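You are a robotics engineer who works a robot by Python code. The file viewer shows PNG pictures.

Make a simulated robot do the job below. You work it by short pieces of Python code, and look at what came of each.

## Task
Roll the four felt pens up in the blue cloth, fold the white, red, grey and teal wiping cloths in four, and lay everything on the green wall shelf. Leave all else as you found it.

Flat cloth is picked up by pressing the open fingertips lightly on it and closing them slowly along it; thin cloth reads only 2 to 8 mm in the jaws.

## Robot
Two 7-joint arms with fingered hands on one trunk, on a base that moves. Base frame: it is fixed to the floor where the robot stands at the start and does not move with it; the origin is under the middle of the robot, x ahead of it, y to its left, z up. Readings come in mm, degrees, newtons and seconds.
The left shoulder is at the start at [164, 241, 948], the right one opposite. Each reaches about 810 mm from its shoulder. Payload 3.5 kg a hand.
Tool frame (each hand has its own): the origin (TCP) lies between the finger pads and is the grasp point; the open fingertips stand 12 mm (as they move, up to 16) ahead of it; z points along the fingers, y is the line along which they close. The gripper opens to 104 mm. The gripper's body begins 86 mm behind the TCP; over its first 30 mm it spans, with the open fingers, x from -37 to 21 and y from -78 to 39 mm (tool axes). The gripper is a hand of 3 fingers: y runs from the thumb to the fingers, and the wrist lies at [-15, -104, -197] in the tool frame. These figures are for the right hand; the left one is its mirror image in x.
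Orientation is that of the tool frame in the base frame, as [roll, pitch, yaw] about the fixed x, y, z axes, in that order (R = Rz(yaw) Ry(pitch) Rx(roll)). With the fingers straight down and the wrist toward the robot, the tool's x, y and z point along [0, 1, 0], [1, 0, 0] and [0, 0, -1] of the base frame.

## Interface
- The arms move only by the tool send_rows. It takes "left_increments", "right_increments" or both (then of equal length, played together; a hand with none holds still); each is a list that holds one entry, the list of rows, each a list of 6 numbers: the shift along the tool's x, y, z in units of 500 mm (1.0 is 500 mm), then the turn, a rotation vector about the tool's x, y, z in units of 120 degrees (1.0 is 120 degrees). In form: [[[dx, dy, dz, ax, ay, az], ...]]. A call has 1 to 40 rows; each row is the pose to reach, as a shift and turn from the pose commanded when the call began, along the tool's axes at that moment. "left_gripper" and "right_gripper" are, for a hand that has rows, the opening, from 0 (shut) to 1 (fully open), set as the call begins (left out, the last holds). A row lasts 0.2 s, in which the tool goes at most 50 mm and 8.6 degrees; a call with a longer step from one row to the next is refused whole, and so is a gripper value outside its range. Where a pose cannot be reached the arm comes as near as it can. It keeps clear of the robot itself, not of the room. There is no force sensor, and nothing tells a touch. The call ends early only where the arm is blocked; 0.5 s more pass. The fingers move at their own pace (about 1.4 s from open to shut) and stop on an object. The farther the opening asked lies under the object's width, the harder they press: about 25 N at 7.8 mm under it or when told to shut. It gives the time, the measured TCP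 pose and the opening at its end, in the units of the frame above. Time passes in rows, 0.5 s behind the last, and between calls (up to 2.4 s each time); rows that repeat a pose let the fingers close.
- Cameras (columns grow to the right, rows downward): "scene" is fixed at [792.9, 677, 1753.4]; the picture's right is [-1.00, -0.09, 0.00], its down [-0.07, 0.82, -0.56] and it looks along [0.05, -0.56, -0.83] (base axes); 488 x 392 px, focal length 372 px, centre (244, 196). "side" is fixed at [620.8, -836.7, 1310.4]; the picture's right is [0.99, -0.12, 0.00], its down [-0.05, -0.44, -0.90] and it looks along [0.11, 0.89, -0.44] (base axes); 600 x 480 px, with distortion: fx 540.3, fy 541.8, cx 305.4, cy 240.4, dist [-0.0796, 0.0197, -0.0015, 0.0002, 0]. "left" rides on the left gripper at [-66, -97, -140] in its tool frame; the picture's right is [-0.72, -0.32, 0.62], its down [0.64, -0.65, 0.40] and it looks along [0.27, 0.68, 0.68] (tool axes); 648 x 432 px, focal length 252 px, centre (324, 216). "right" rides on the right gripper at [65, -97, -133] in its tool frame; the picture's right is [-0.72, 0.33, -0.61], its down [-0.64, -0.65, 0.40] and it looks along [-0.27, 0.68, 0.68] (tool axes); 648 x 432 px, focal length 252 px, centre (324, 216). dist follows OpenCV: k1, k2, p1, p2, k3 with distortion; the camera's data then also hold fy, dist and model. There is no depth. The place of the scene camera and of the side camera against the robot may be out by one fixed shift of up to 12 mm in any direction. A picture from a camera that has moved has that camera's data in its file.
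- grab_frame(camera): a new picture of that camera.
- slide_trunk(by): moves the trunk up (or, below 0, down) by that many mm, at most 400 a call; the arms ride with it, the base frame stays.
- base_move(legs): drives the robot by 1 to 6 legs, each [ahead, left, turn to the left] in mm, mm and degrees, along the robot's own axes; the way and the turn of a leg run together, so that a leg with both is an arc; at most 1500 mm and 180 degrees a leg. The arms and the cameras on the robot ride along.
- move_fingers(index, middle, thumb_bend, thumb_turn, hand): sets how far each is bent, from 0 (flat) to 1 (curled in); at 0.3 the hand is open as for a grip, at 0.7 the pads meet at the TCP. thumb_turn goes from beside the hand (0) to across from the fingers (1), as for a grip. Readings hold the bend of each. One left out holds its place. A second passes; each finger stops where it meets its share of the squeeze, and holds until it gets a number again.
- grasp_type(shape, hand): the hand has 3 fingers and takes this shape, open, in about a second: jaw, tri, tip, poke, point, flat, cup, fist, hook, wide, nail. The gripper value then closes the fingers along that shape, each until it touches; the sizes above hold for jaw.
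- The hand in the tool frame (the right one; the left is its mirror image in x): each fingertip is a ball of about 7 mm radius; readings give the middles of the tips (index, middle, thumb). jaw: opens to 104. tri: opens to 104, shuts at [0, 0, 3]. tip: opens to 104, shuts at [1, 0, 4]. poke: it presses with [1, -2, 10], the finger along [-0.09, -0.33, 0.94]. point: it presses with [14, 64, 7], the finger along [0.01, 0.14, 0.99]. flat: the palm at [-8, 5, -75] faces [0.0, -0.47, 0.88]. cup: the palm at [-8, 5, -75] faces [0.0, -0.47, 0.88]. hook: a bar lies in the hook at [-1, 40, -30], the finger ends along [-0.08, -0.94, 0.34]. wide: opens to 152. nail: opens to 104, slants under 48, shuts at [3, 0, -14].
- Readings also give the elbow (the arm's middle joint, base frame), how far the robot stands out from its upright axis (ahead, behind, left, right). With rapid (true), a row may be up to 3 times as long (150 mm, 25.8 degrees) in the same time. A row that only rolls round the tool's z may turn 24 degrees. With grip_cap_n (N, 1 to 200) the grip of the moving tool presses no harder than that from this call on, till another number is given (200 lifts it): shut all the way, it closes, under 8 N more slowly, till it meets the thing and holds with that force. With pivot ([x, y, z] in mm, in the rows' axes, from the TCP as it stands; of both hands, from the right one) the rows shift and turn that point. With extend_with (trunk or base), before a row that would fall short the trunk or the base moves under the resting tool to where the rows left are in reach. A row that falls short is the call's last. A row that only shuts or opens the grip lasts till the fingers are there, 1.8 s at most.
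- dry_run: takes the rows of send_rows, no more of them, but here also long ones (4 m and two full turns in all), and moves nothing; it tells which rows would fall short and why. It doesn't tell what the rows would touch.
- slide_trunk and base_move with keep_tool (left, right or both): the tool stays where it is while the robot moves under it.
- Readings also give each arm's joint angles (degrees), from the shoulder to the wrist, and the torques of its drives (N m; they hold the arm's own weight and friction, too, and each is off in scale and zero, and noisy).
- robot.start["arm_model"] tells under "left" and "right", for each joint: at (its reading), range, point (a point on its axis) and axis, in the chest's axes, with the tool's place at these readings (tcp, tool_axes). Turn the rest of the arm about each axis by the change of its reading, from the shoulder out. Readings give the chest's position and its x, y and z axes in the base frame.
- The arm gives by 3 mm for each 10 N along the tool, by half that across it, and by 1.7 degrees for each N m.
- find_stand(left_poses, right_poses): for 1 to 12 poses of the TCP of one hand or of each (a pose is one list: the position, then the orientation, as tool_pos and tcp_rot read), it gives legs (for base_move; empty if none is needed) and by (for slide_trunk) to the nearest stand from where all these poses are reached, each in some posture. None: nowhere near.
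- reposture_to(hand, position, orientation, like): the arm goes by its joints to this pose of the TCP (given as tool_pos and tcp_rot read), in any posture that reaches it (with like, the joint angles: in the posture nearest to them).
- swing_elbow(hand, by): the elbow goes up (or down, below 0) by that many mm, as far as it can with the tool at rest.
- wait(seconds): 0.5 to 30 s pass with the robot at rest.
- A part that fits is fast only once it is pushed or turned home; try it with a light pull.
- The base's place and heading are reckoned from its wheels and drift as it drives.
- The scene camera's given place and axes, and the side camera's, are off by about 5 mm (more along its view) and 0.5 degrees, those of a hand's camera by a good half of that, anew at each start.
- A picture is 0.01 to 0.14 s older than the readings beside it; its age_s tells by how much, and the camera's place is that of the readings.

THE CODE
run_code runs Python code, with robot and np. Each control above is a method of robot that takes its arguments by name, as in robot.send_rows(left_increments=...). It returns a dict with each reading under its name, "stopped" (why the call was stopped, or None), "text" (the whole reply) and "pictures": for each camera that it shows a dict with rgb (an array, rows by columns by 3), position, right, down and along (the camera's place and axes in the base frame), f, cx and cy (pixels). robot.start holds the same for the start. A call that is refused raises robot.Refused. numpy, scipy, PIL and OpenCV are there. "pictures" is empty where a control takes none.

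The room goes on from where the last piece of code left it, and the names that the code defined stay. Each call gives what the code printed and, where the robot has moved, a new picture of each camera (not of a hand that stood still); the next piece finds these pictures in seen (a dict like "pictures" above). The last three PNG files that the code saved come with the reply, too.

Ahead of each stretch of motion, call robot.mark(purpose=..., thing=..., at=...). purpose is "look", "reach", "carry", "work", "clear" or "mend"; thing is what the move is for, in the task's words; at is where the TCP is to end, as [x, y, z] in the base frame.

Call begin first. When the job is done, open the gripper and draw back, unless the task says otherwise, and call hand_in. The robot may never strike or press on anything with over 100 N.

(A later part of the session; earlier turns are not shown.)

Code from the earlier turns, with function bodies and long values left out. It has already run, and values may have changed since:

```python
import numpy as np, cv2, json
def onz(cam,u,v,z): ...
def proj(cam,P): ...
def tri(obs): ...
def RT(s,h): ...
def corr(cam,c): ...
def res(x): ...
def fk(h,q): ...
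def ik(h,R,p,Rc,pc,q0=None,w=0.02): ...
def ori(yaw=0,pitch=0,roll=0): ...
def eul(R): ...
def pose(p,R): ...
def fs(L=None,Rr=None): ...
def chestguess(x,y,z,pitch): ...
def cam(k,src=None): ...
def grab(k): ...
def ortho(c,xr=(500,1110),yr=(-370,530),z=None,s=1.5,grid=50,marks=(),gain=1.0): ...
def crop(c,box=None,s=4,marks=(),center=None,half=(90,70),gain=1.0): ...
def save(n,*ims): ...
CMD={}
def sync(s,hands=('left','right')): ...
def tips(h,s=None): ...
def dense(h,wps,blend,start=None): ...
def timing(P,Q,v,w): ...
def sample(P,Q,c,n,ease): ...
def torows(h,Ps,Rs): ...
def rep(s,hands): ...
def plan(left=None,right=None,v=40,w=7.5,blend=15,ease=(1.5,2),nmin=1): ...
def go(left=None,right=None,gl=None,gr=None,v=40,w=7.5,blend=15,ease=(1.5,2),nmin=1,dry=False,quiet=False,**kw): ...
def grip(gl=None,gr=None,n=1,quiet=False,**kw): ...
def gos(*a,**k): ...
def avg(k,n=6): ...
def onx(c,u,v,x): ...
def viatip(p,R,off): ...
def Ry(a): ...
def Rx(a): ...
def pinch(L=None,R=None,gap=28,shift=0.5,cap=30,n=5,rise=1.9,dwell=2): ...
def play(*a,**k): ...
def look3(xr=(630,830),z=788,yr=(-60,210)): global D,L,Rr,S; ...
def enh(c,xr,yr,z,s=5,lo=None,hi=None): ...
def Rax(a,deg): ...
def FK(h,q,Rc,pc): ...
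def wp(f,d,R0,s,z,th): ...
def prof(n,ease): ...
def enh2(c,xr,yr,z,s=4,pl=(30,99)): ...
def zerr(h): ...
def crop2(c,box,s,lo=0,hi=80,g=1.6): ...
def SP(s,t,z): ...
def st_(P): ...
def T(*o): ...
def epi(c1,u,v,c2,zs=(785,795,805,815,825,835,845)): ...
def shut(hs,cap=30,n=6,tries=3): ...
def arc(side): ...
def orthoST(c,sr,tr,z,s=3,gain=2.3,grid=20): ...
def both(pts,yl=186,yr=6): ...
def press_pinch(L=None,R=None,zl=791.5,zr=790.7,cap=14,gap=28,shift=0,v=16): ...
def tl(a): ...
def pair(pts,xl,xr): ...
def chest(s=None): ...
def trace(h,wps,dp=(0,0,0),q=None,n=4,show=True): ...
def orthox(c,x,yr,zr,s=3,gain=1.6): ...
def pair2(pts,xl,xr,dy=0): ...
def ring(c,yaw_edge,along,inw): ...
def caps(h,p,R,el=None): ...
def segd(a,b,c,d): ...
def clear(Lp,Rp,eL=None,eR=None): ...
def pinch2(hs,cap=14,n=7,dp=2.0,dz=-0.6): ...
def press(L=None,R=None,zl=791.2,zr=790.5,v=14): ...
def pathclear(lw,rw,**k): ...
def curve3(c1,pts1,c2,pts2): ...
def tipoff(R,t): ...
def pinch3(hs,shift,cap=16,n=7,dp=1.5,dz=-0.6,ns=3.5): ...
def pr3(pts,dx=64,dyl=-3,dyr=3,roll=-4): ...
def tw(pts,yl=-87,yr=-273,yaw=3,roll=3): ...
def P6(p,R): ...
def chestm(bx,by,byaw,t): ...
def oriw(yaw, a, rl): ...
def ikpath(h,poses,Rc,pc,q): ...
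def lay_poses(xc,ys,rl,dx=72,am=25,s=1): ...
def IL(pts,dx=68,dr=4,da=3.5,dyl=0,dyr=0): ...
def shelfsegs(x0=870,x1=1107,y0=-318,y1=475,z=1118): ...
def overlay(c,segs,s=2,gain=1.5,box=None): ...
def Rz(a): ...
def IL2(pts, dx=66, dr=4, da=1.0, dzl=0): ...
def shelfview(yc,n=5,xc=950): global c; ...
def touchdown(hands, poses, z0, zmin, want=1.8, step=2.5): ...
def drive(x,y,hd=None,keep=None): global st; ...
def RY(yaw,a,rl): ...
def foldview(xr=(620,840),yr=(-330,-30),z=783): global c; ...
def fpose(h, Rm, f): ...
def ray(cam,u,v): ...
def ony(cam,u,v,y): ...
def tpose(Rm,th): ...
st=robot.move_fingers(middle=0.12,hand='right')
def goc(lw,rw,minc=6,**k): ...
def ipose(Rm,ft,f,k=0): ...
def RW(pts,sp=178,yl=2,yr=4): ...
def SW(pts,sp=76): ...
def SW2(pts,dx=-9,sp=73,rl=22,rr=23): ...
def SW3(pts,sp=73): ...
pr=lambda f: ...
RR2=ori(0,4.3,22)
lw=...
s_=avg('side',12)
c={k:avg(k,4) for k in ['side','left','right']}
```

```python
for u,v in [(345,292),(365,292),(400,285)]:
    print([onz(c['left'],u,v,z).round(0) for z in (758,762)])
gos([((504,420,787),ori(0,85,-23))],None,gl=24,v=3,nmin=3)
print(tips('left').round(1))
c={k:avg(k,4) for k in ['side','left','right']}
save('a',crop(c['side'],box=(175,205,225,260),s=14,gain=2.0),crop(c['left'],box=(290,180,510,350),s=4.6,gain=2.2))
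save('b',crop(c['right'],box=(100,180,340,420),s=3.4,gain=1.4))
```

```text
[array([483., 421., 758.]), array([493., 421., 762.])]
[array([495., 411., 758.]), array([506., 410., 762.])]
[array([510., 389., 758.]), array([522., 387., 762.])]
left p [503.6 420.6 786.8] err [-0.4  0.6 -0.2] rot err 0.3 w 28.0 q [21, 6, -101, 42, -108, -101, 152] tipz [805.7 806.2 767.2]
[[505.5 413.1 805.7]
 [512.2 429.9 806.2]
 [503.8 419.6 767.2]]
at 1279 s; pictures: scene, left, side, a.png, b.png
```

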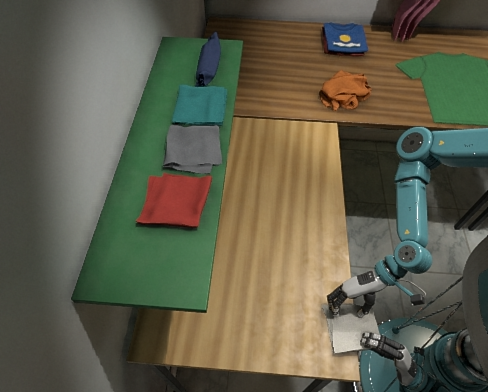

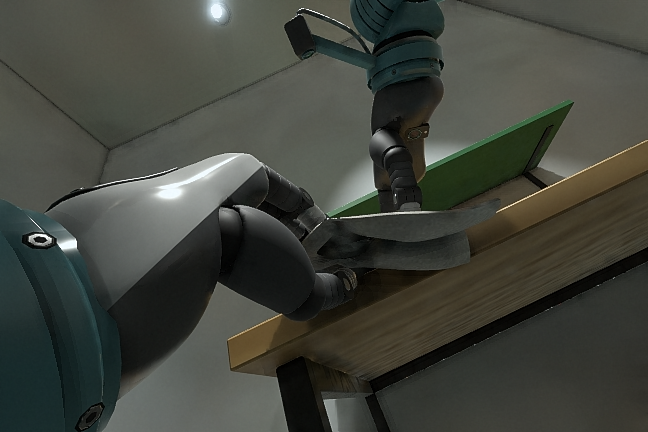

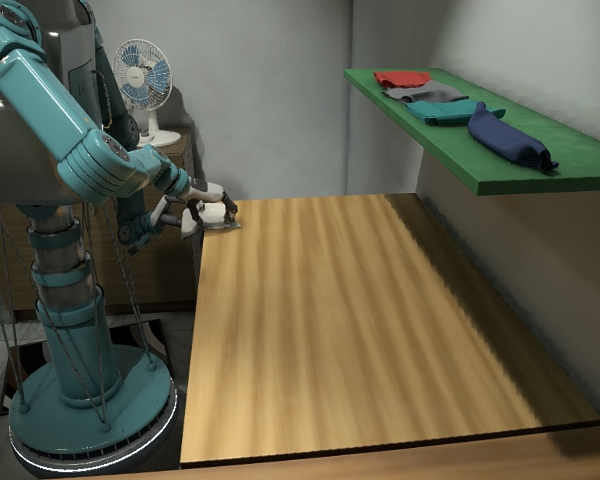

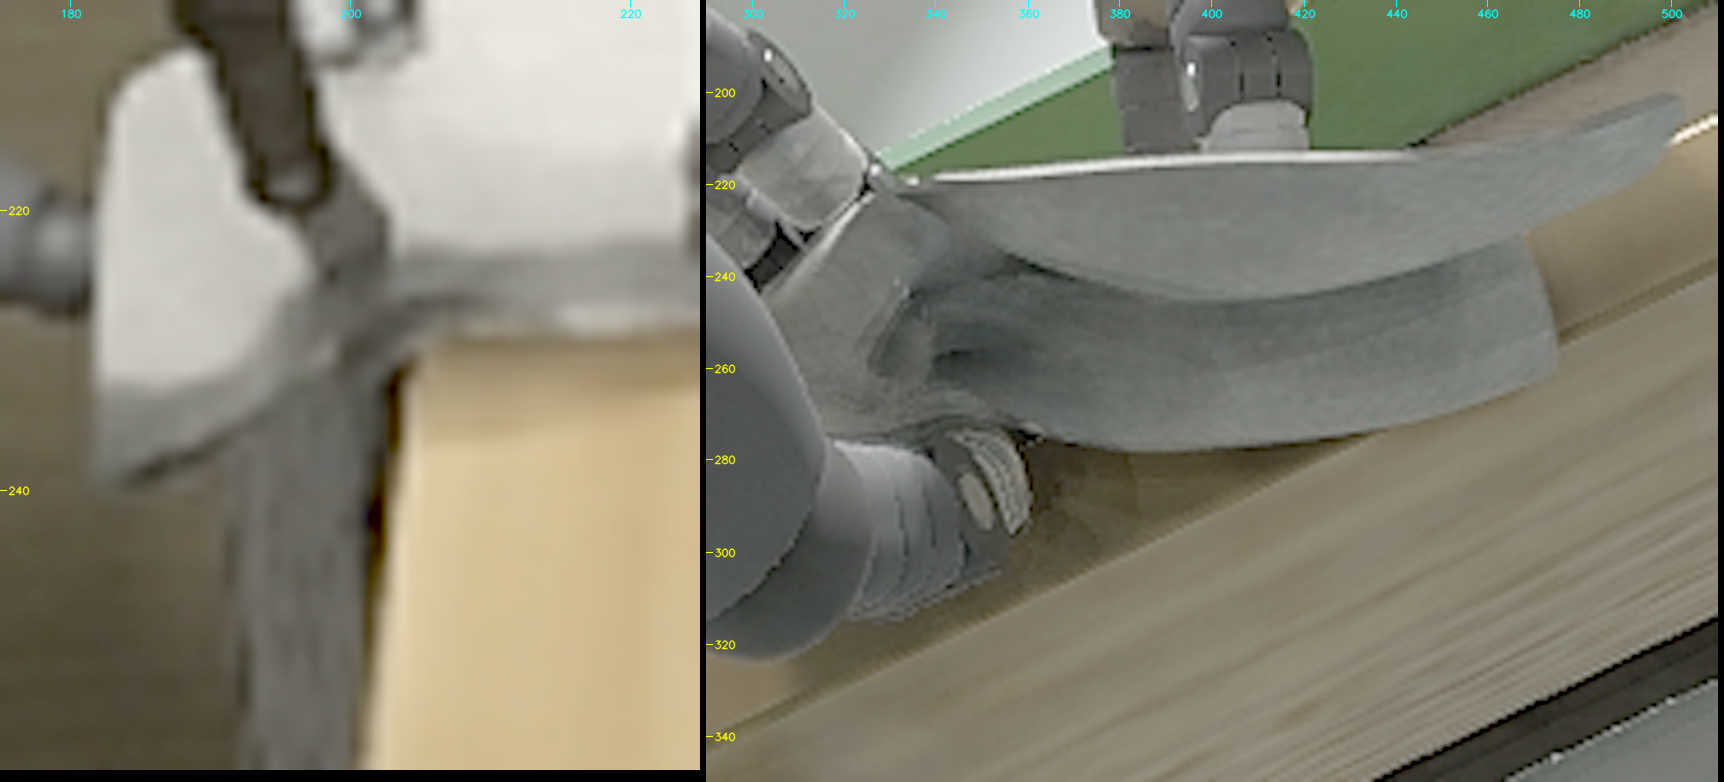

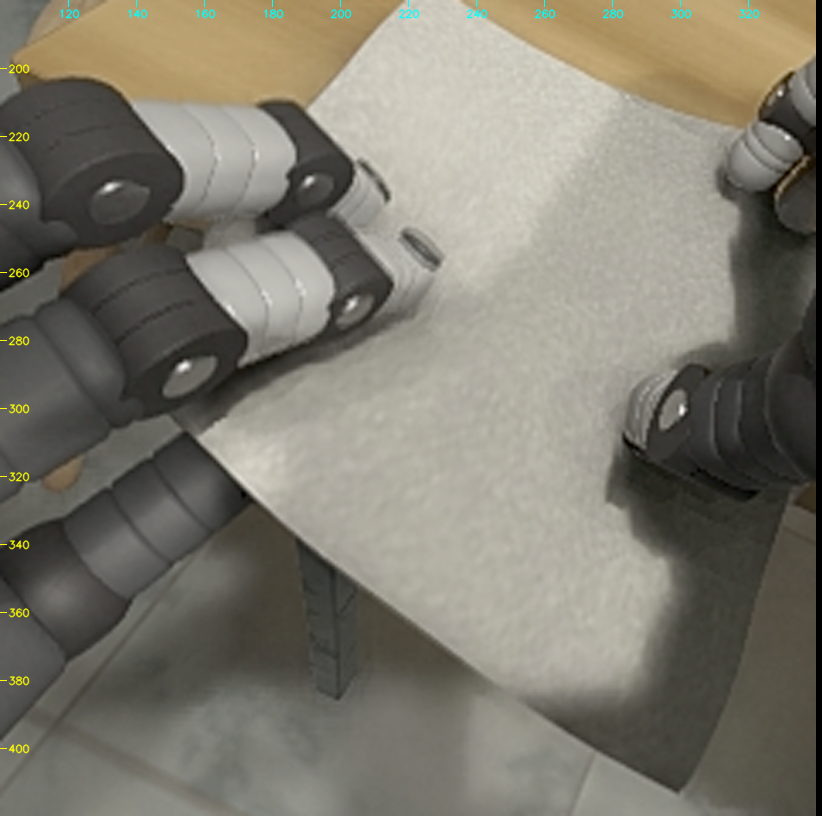

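```python
gos([((505,420,788),ori(0,82,-23))],None,gl=0,v=3,nmin=4,grip_cap_n=18)
print(tips('left').round(1),st['left_fingertips'])
c={k:avg(k,4) for k in ['side','left','right']}
save('a',crop(c['side'],box=(175,205,225,260),s=14,gain=2.0),crop(c['left'],box=(290,170,510,340),s=4.6,gain=2.2))
save('b',crop(c['right'],box=(100,180,340,420),s=3.4,gain=1.4))
```

```text
left p [504.1 420.4 788.4] err [-0.9  0.4  0.4] rot err 0.2 w 8.7 q [21, 10, -98, 50, -109, -96, 149] tipz [796.5 795.9 781.3]
[[505.5 413.3 796.5]
 [511.3 429.7 795.9]
 [503.7 419.8 781.3]] [[-6.4, 8.2, 3.0], [11.0, 8.4, 2.0], [-0.3, -7.1, 0.8]]
at 1281 s; pictures: scene, left, side, a.png, b.png
```

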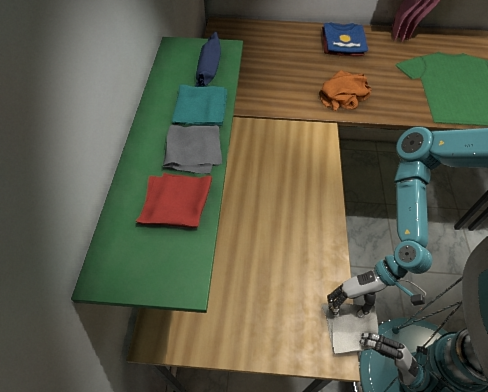

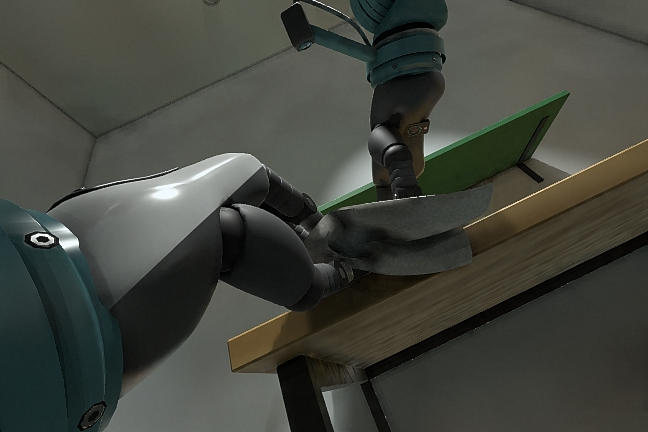

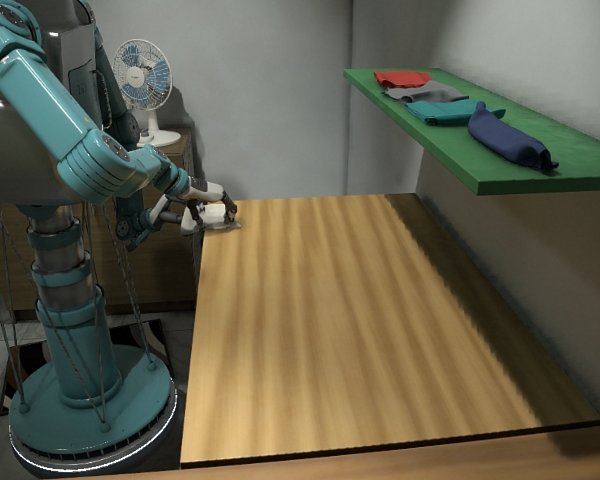

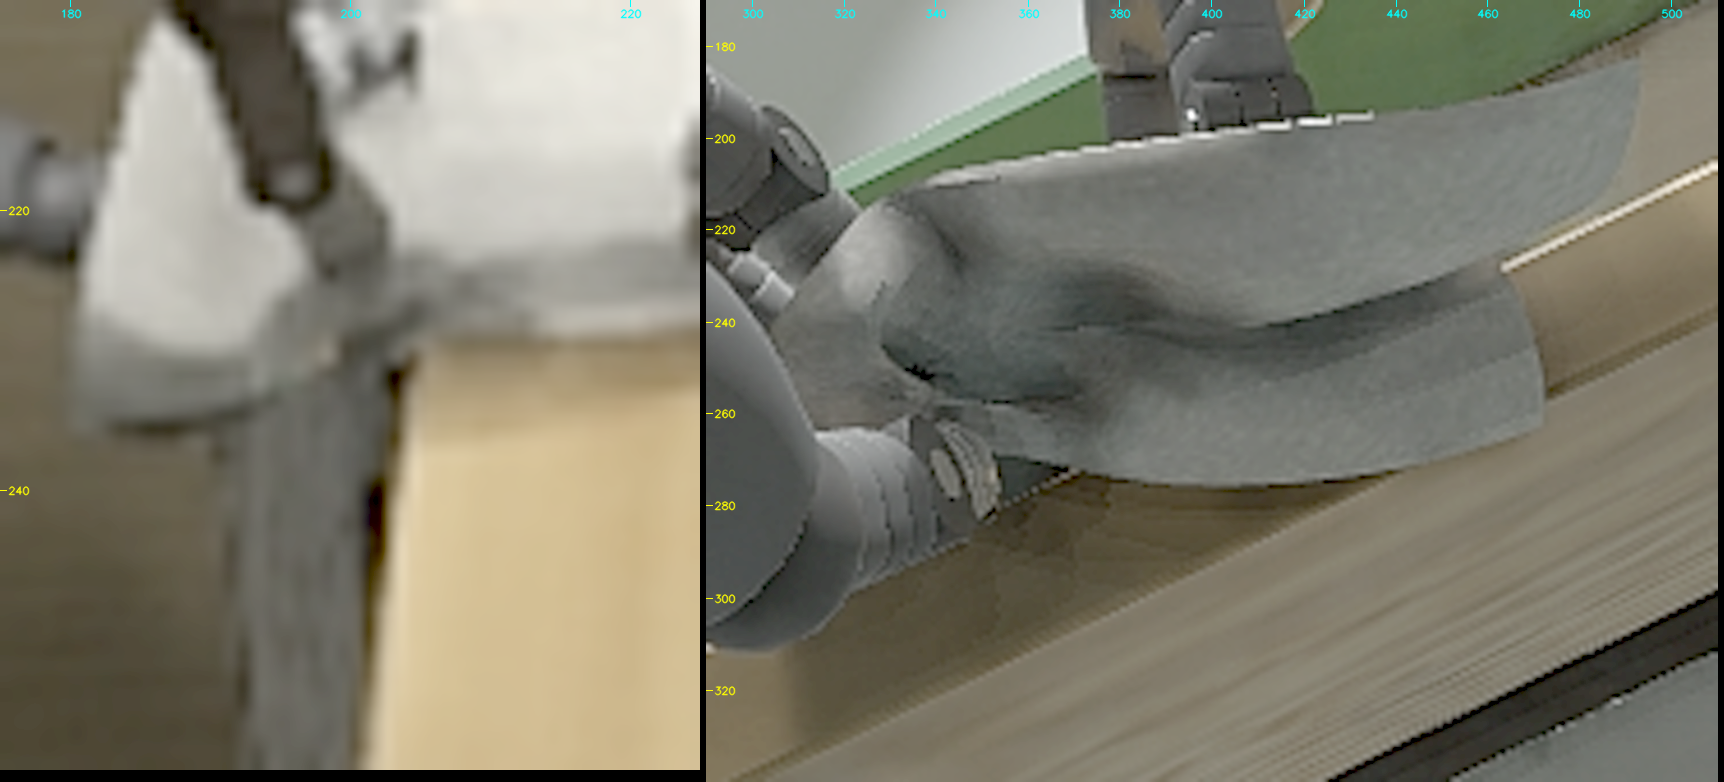

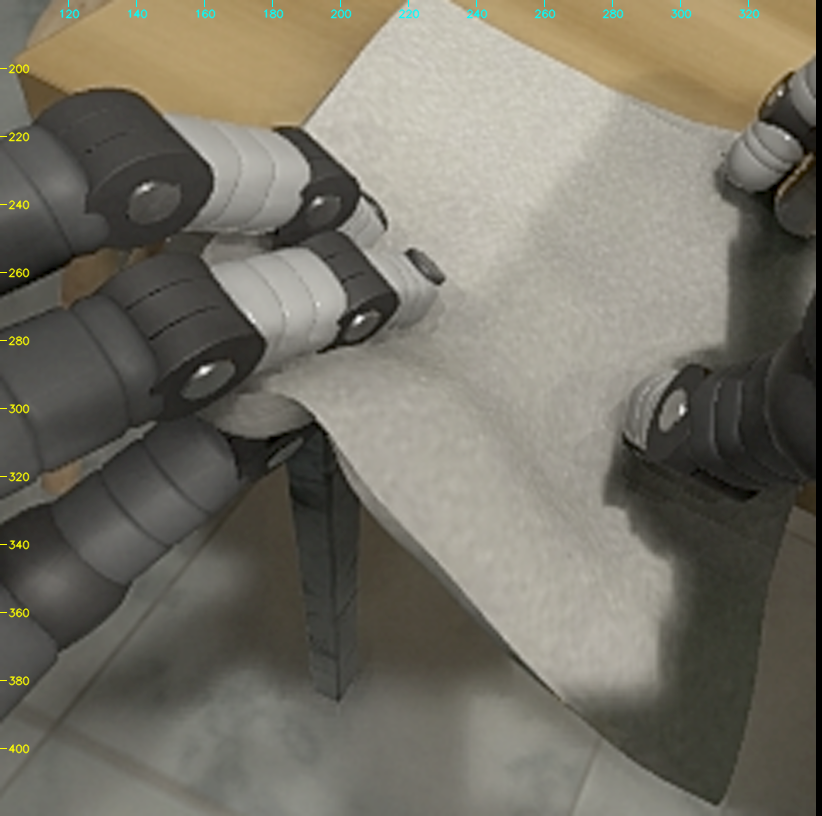

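```python
o,d=ray(c['left'],471,262); print([(o+d*(x-o[0])/d[0]).round(0) for x in (480,490,500,510)])
robot.mark(purpose='reach',thing='white wiping cloth',at=[509,352,774])
goc([((500,420,789),ori(0,82,-23))],[((535,358,795),RR2)],v=8,quiet=True,ease=(1,1))
goc(None,[((531,357,814),ori(0,7,22))],v=20,quiet=True,ease=(1,1))
rw=[((515,348,835),ori(0,14,24)),((470,342,832),ori(0,35,26)),((442,344,786),ori(0,58,27)),((455,348,767),ori(0,76,26)),((509,351,771),ori(0,85,25))]
goc(None,rw,gr=84,v=25,ease=(1,3))
c={k:avg(k,3) for k in ['side','left','right']}
save('a',crop(c['left'],box=(280,150,560,380),s=3.3,gain=2),crop(c['right'],box=(130,150,410,380),s=3.3,gain=2))
save('b',crop(c['side'],box=(165,200,235,265),s=12,gain=1.8))
print(tips('right').round(1))
```

```text
[array([480., 356., 749.]), array([490., 351., 751.]), array([500., 347., 753.]), array([510., 343., 755.])]
clear (38, 'idx', 'th1', 0)
clear (39, 'idx', 'th1', 0)
clear (22, 'cam', 'cam', 10)
right p [509.7 351.2 770.9] err [ 0.7  0.2 -0.1] rot err 0.4 w 84.6 q [23, 6, -107, 33, -102, -105, 162] tipz [819.8 818.6 720.7]
[[515.  357.6 819.8]
 [522.1 343.7 818.6]
 [508.5 352.6 720.7]]
at 1286 s; pictures: scene, right, left, side, a.png, b.png
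```

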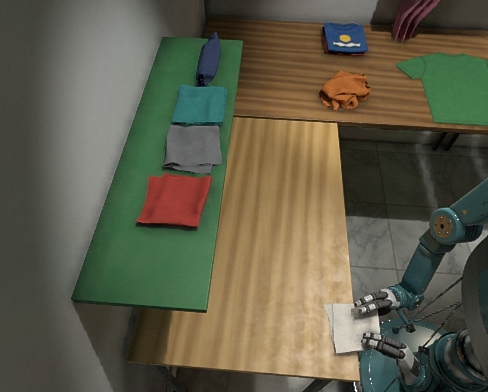

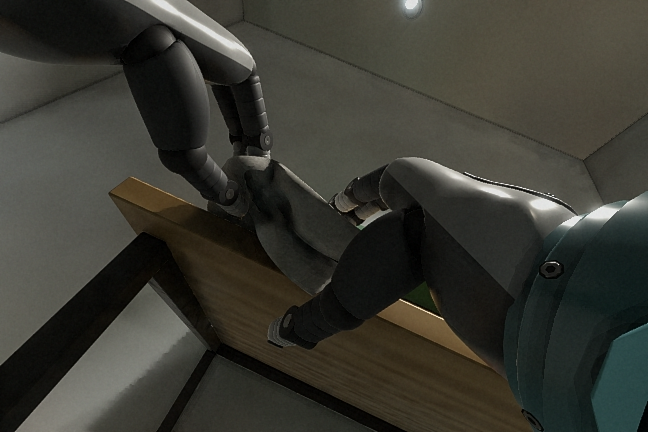

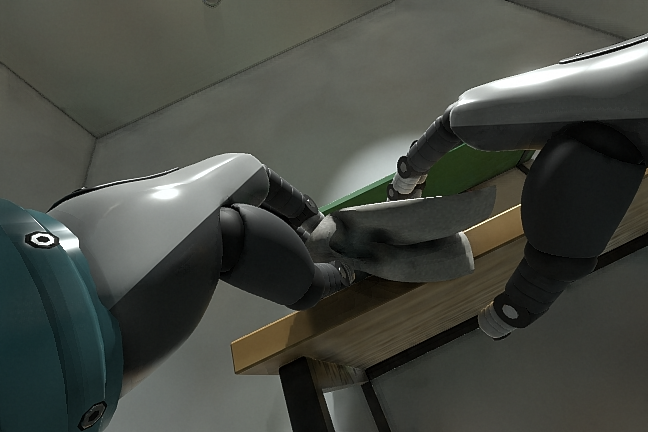

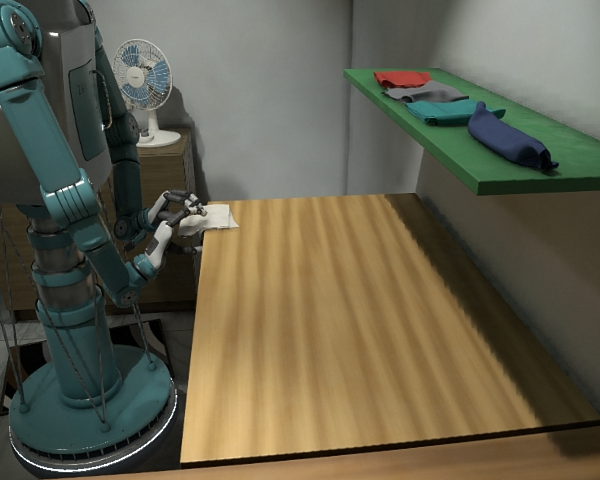

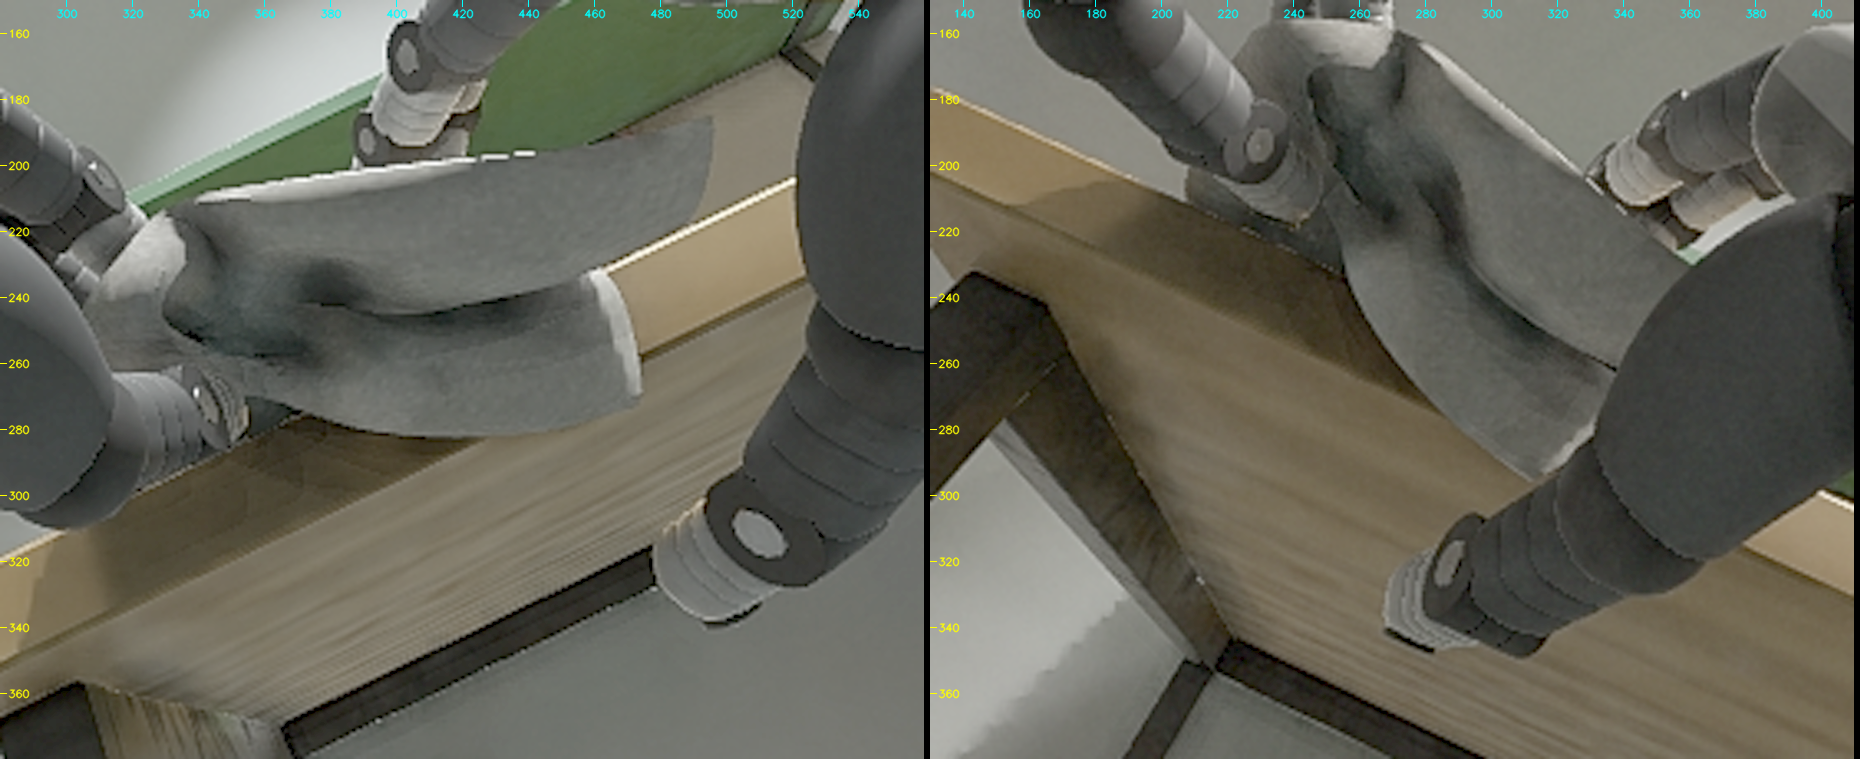

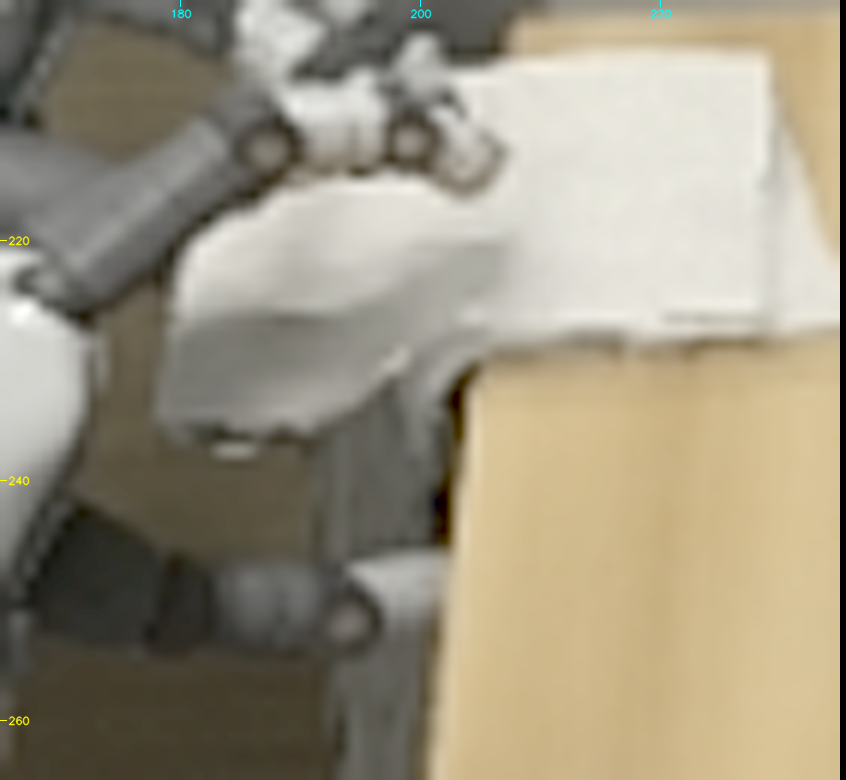

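```python
T((c['left'],473,270),(c['right'],315,294))
T((c['left'],472,255),(c['right'],326,281))
T((c['left'],495,186),(c['side'],178,235))
for u,v in [(270,243),(200,210),(400,305)]: print('face',onz(c['right'],u,v,780.5))
save('a',ortho(avg('scene',8),(440,640),(290,490),z=785,s=4,gain=1,grid=25))
```

```text
[508.5 344.1 751.4] s,t,z [599.5 130.7 751.4] [1.2, 1.2]
[500.8 341.4 758.5] s,t,z [591.4 131.  758.5] [0.4, 0.4]
[459.3 326.9 773.7] s,t,z [547.5 133.  773.7] [0.8, 0.8]
face [528.1 391.8 780.5]
face [526.4 453.7 780.5]
face [532.4 278.6 780.5]
at 1286 s; pictures: a.png
```

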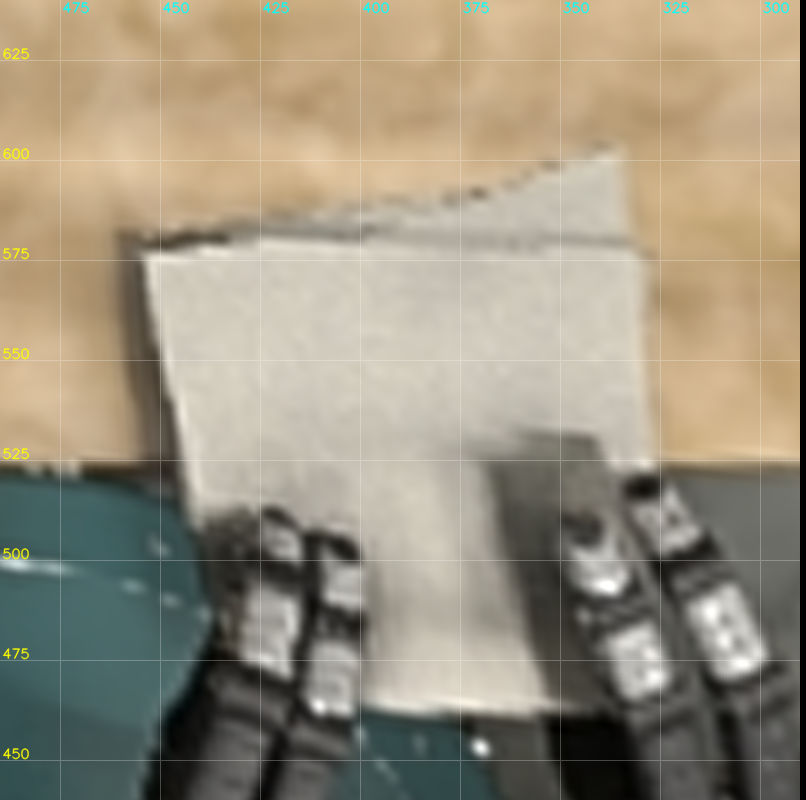

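```python
def curve3(cA,ptsA,cB,polyB):
    P=np.array(polyB,float);t=np.linspace(0,len(P)-1,200);Q=np.stack([np.interp(t,range(len(P)),P[:,i]) for i in (0,1)],1)
    out=[]
    for u,v in ptsA:
        o,d=ray(cA,u,v);S=o+np.outer(np.linspace(100,260,320),d/np.linalg.norm(d));uv=proj(cB,S)
        D=np.linalg.norm(uv[:,None]-Q[None],axis=2).min(1);i=D.argmin();out.append((S[i].round(0),round(D[i],1)))
    return out
for r in curve3(c['left'],[(355,270),(370,274),(385,280),(400,281.5),(420,282),(440,279.5),(460,274),(473,270)],c['right'],[(250.3,212.1),(255.8,233.3),(264.8,251.5),(278.5,269.7),(293.6,283.3),(313.3,294.5)]): print(r)
for y,rl in [(375,28),(380,30),(385,32),(390,34)]:
    print(y,rl,clear(CMD['left'][::-1],((510,y,795),ori(0,85,rl))),clear(CMD['left'][::-1],((510,y,771),ori(0,85,rl))))
```

```text
(array([500., 409., 782.]), np.float64(1.0))
(array([489., 403., 772.]), np.float64(0.0))
(array([490., 396., 765.]), np.float64(0.1))
(array([477., 392., 757.]), np.float64(0.1))
(array([562., 363., 772.]), np.float64(0.1))
(array([441., 384., 742.]), np.float64(0.0))
(array([527., 345., 757.]), np.float64(0.7))
(array([508., 344., 752.]), np.float64(5.3))
375 28 (4, 'cam', 'cam') (12, 'cam', 'cam')
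380 30 (4, 'cam', 'cam') (12, 'cam', 'cam')
385 32 (5, 'cam', 'cam') (10, 'th1', 'idx')
390 34 (2, 'idx', 'idx') (6, 'idx', 'idx')
at 1286 s; pictures: none, as the robot has not moved
```

```python
rw=[((511,380,773),ori(0,85,32)),((510.5,380,798),ori(0,85,33))]
goc(None,rw,gr=56,v=9,blend=6,ease=(1,2))
print(tips('right').round(1))
c={k:avg(k,3) for k in ['side','left','right']}
save('a',crop(c['left'],box=(280,150,560,380),s=3.3,gain=2),crop(c['right'],box=(130,150,410,380),s=3.3,gain=2))
save('b',crop(c['side'],box=(165,200,235,265),s=12,gain=1.8))
```

```text
clear (12, 'cam', 'cam', 5)
right p [511.4 380.4 797.3] err [ 0.9  0.4 -0.7] rot err 0.4 w 56.3 q [29, 11, -111, 48, -106, -100, 157] tipz [833.  830.9 760.6]
[[514.3 388.2 833. ]
 [524.1 373.6 830.9]
 [511.1 381.8 760.6]]
at 1288 s; pictures: scene, right, side, a.png, b.png
```

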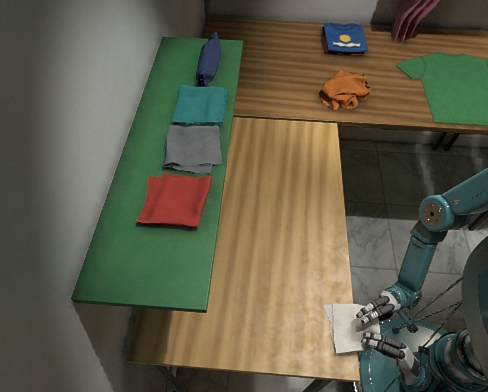

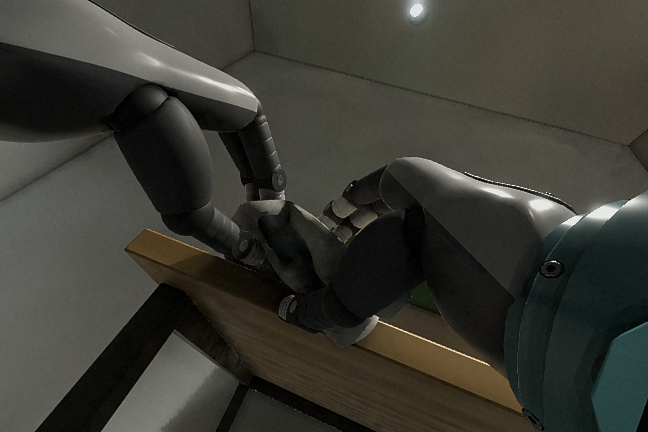

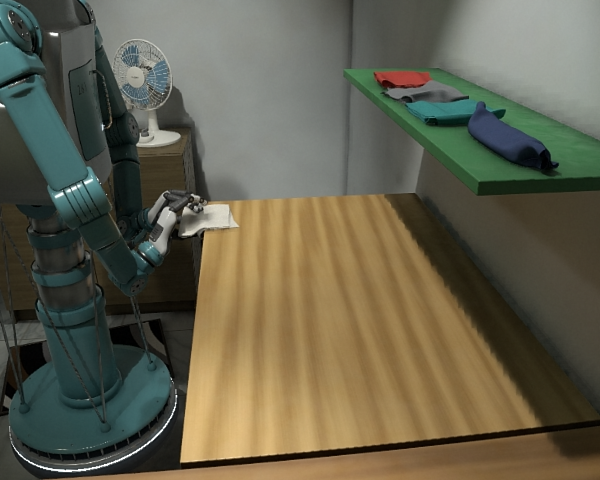

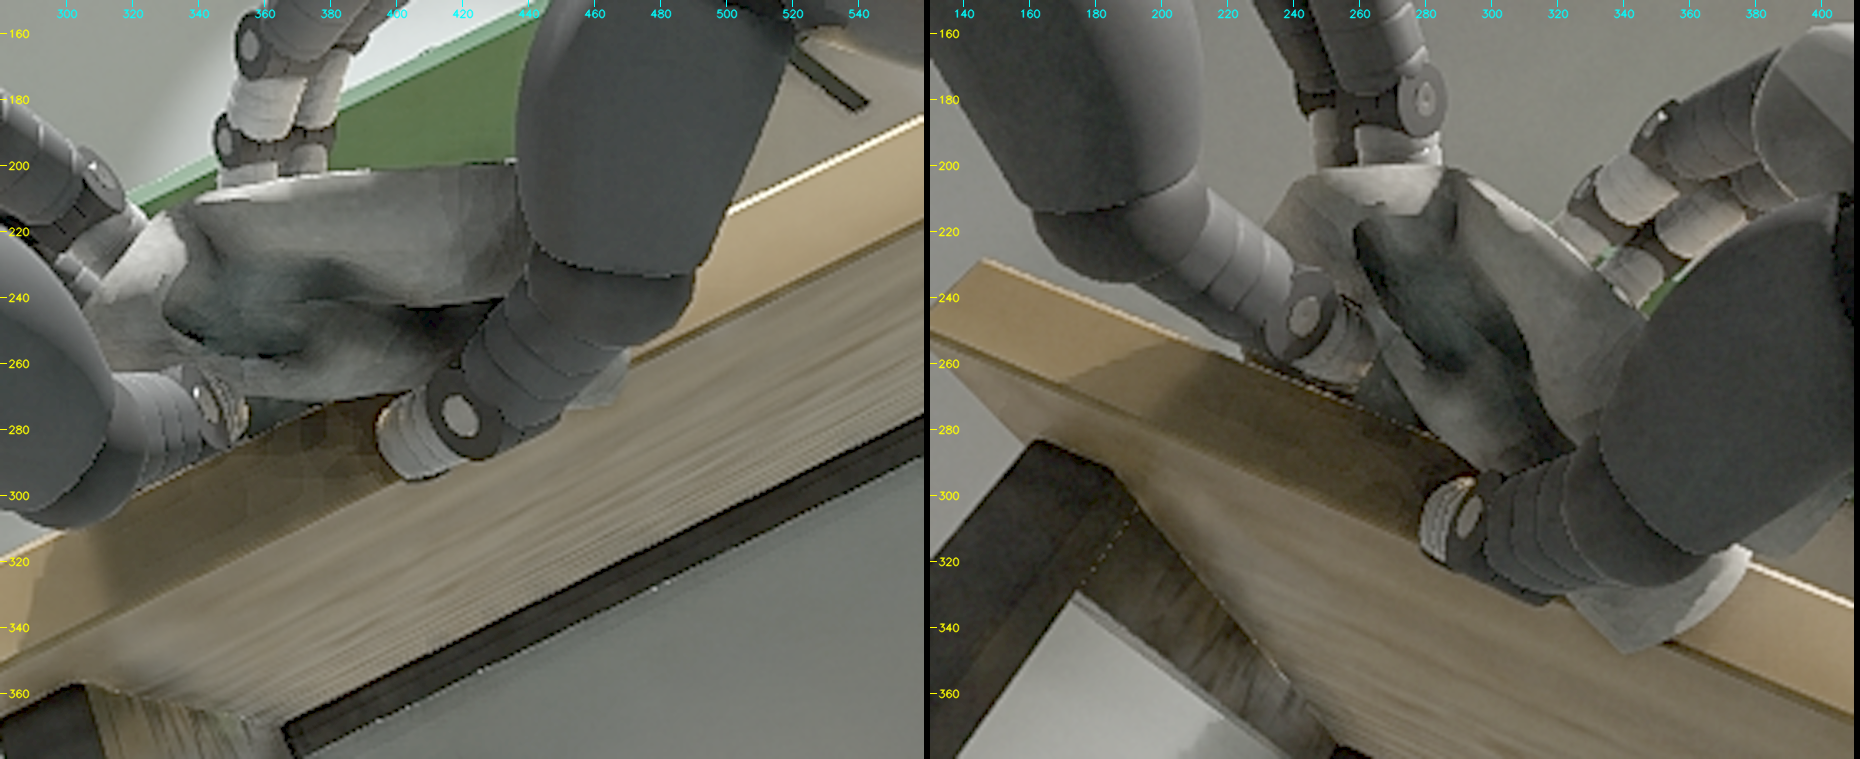

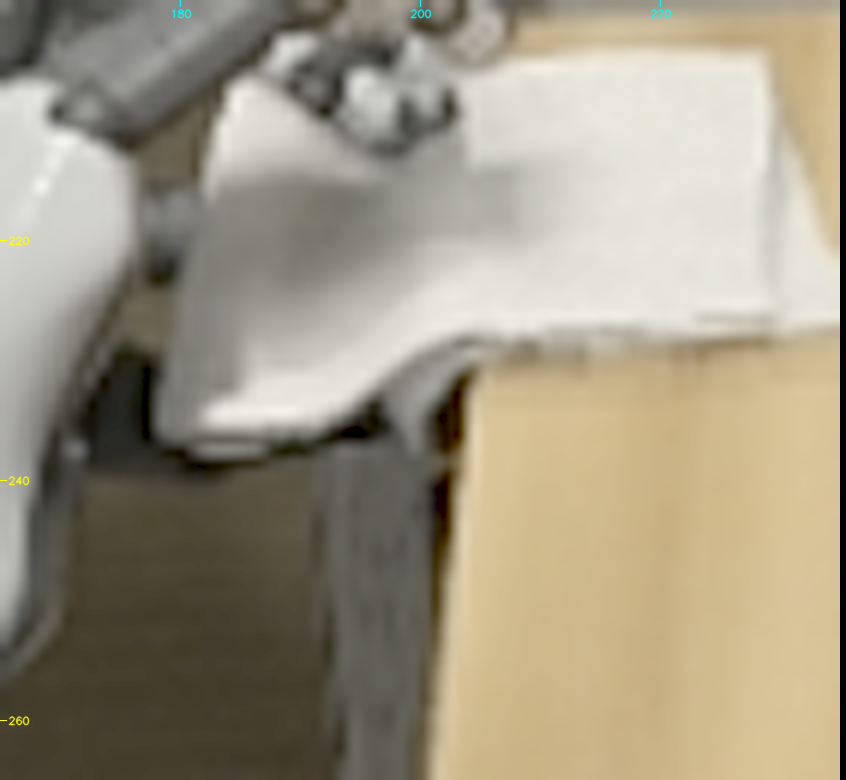

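```python
rw=[((509,377,808),ori(0,85,33)),((505,358,811),ori(0,85,28))]
goc(None,rw,v=6,blend=6,ease=(1,2))
print(tips('right').round(1))
c={k:avg(k,3) for k in ['side','left','right']}
save('a',crop(c['left'],box=(280,150,560,380),s=3.3,gain=2),crop(c['right'],box=(130,150,410,380),s=3.3,gain=2))
save('b',crop(c['side'],box=(165,200,235,265),s=12,gain=1.8))
```

```text
clear (13, 'cam', 'cam', 0)
right p [505.6 357.9 810. ] err [ 0.6 -0.1 -1. ] rot err 0.3 w 56.6 q [28, 17, -109, 58, -105, -100, 150] tipz [845.6 843.5 773.3]
[[509.5 365.5 845.6]
 [518.  350.2 843.5]
 [505.1 359.2 773.3]]
at 1290 s; pictures: scene, right, side, a.png, b.png
```

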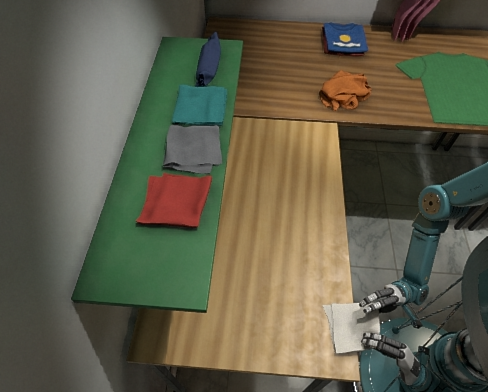

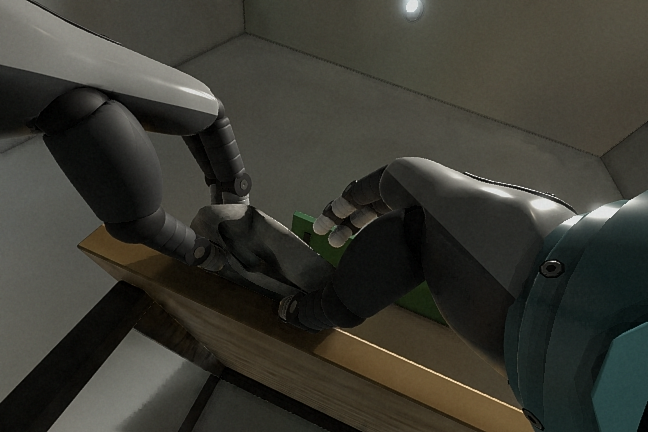

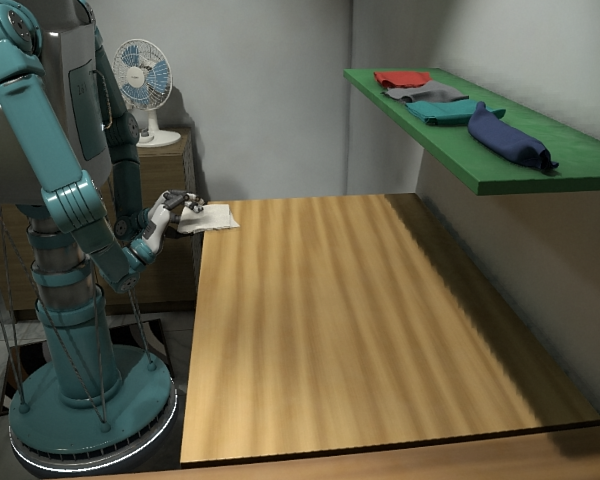

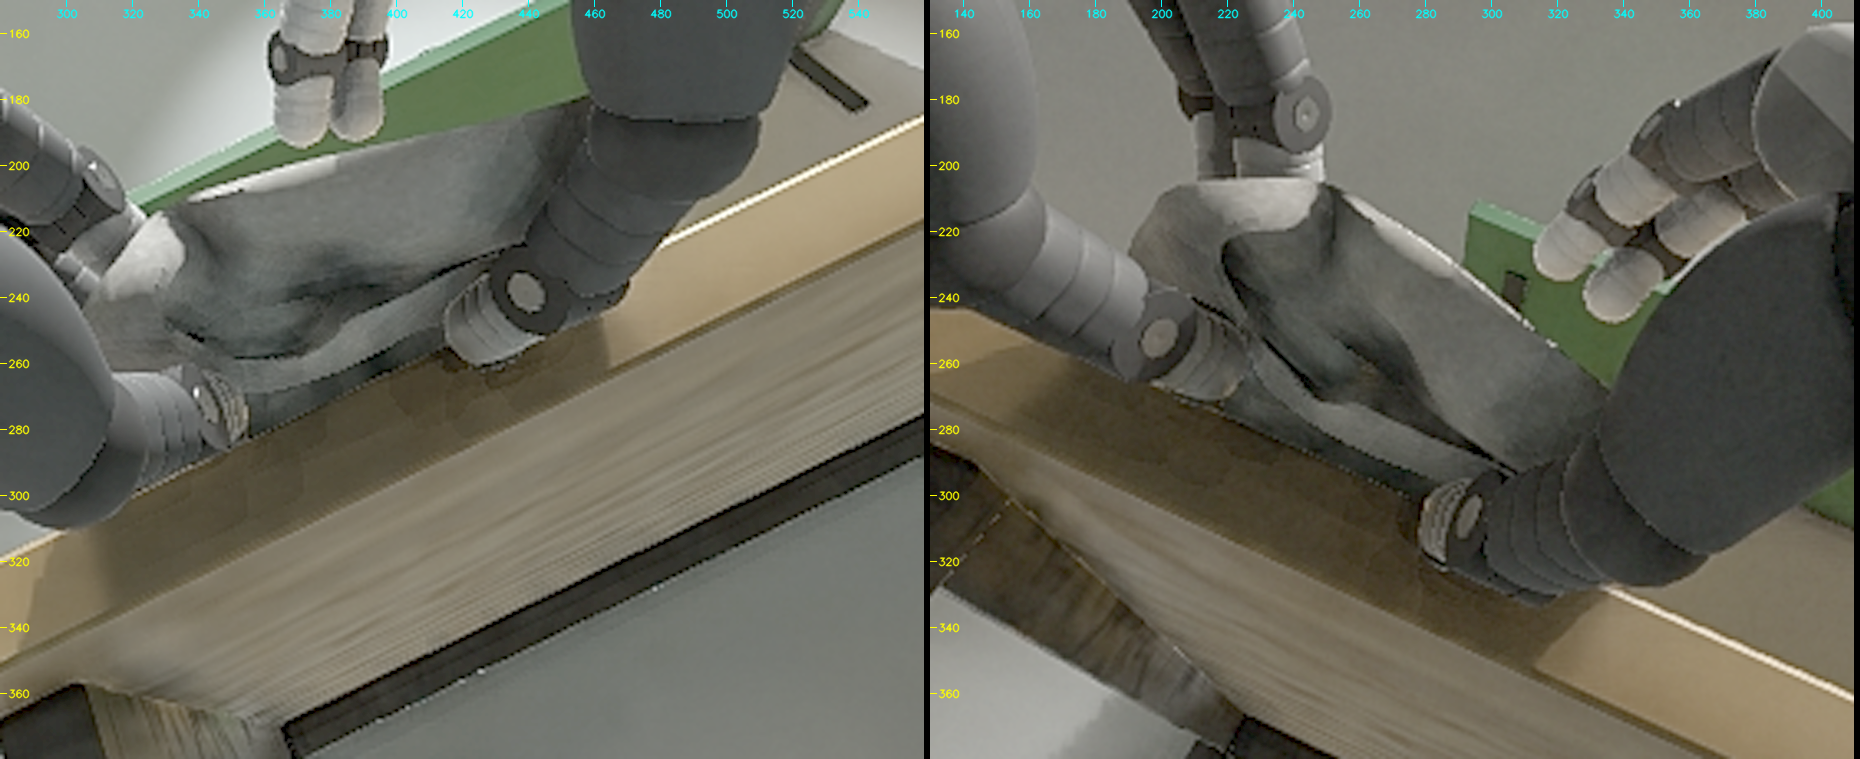

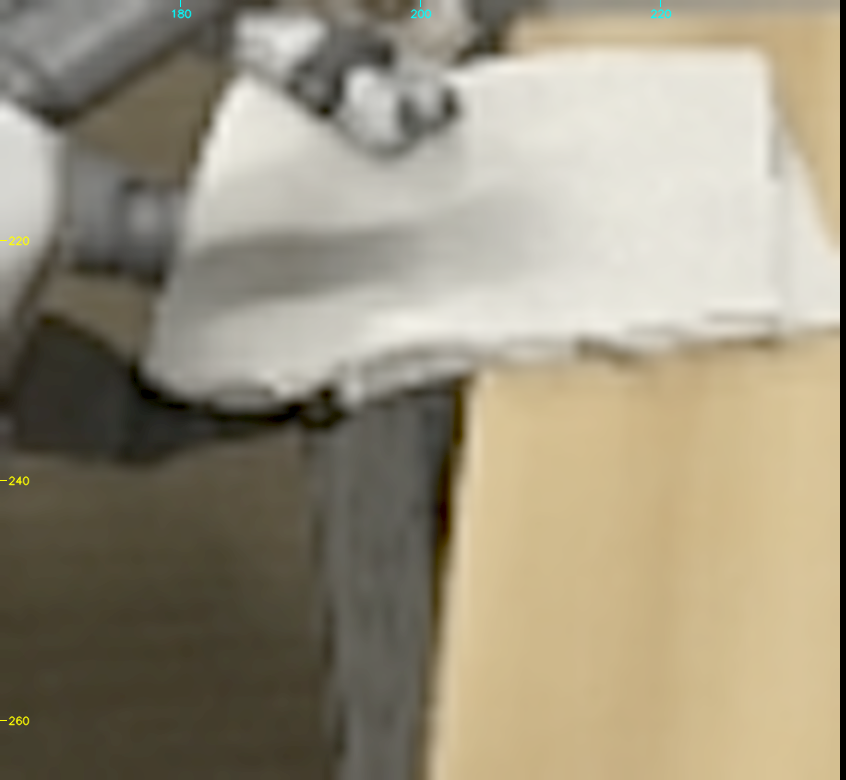

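```python
goc(None,[((510,355,790),ori(0,82,26))],gr=0,v=8,nmin=4,ease=(1,2),grip_cap_n=18)
print(tips('right').round(1),st['right_fingertips'])
c={k:avg(k,3) for k in ['side','left','right']}
save('a',crop(c['left'],box=(280,150,560,380),s=3.3,gain=2),crop(c['right'],box=(130,150,410,380),s=3.3,gain=2))
save('b',crop(c['side'],box=(165,200,245,255),s=12,gain=1.0))
```

```text
clear (18, 'cam', 'cam', 2)
right p [510.5 355.4 789.7] err [ 0.5  0.4 -0.3] rot err 0.2 w 17.1 q [26, 14, -108, 53, -102, -99, 152] tipz [801.2 803.9 770.2]
[[514.  362.9 801.2]
 [521.3 347.4 803.9]
 [510.8 356.3 770.2]] [[6.0, 11.9, 5.0], [-11.0, 15.6, 4.3], [-0.6, -19.3, 3.1]]
at 1291 s; pictures: scene, right, side, a.png, b.png
```

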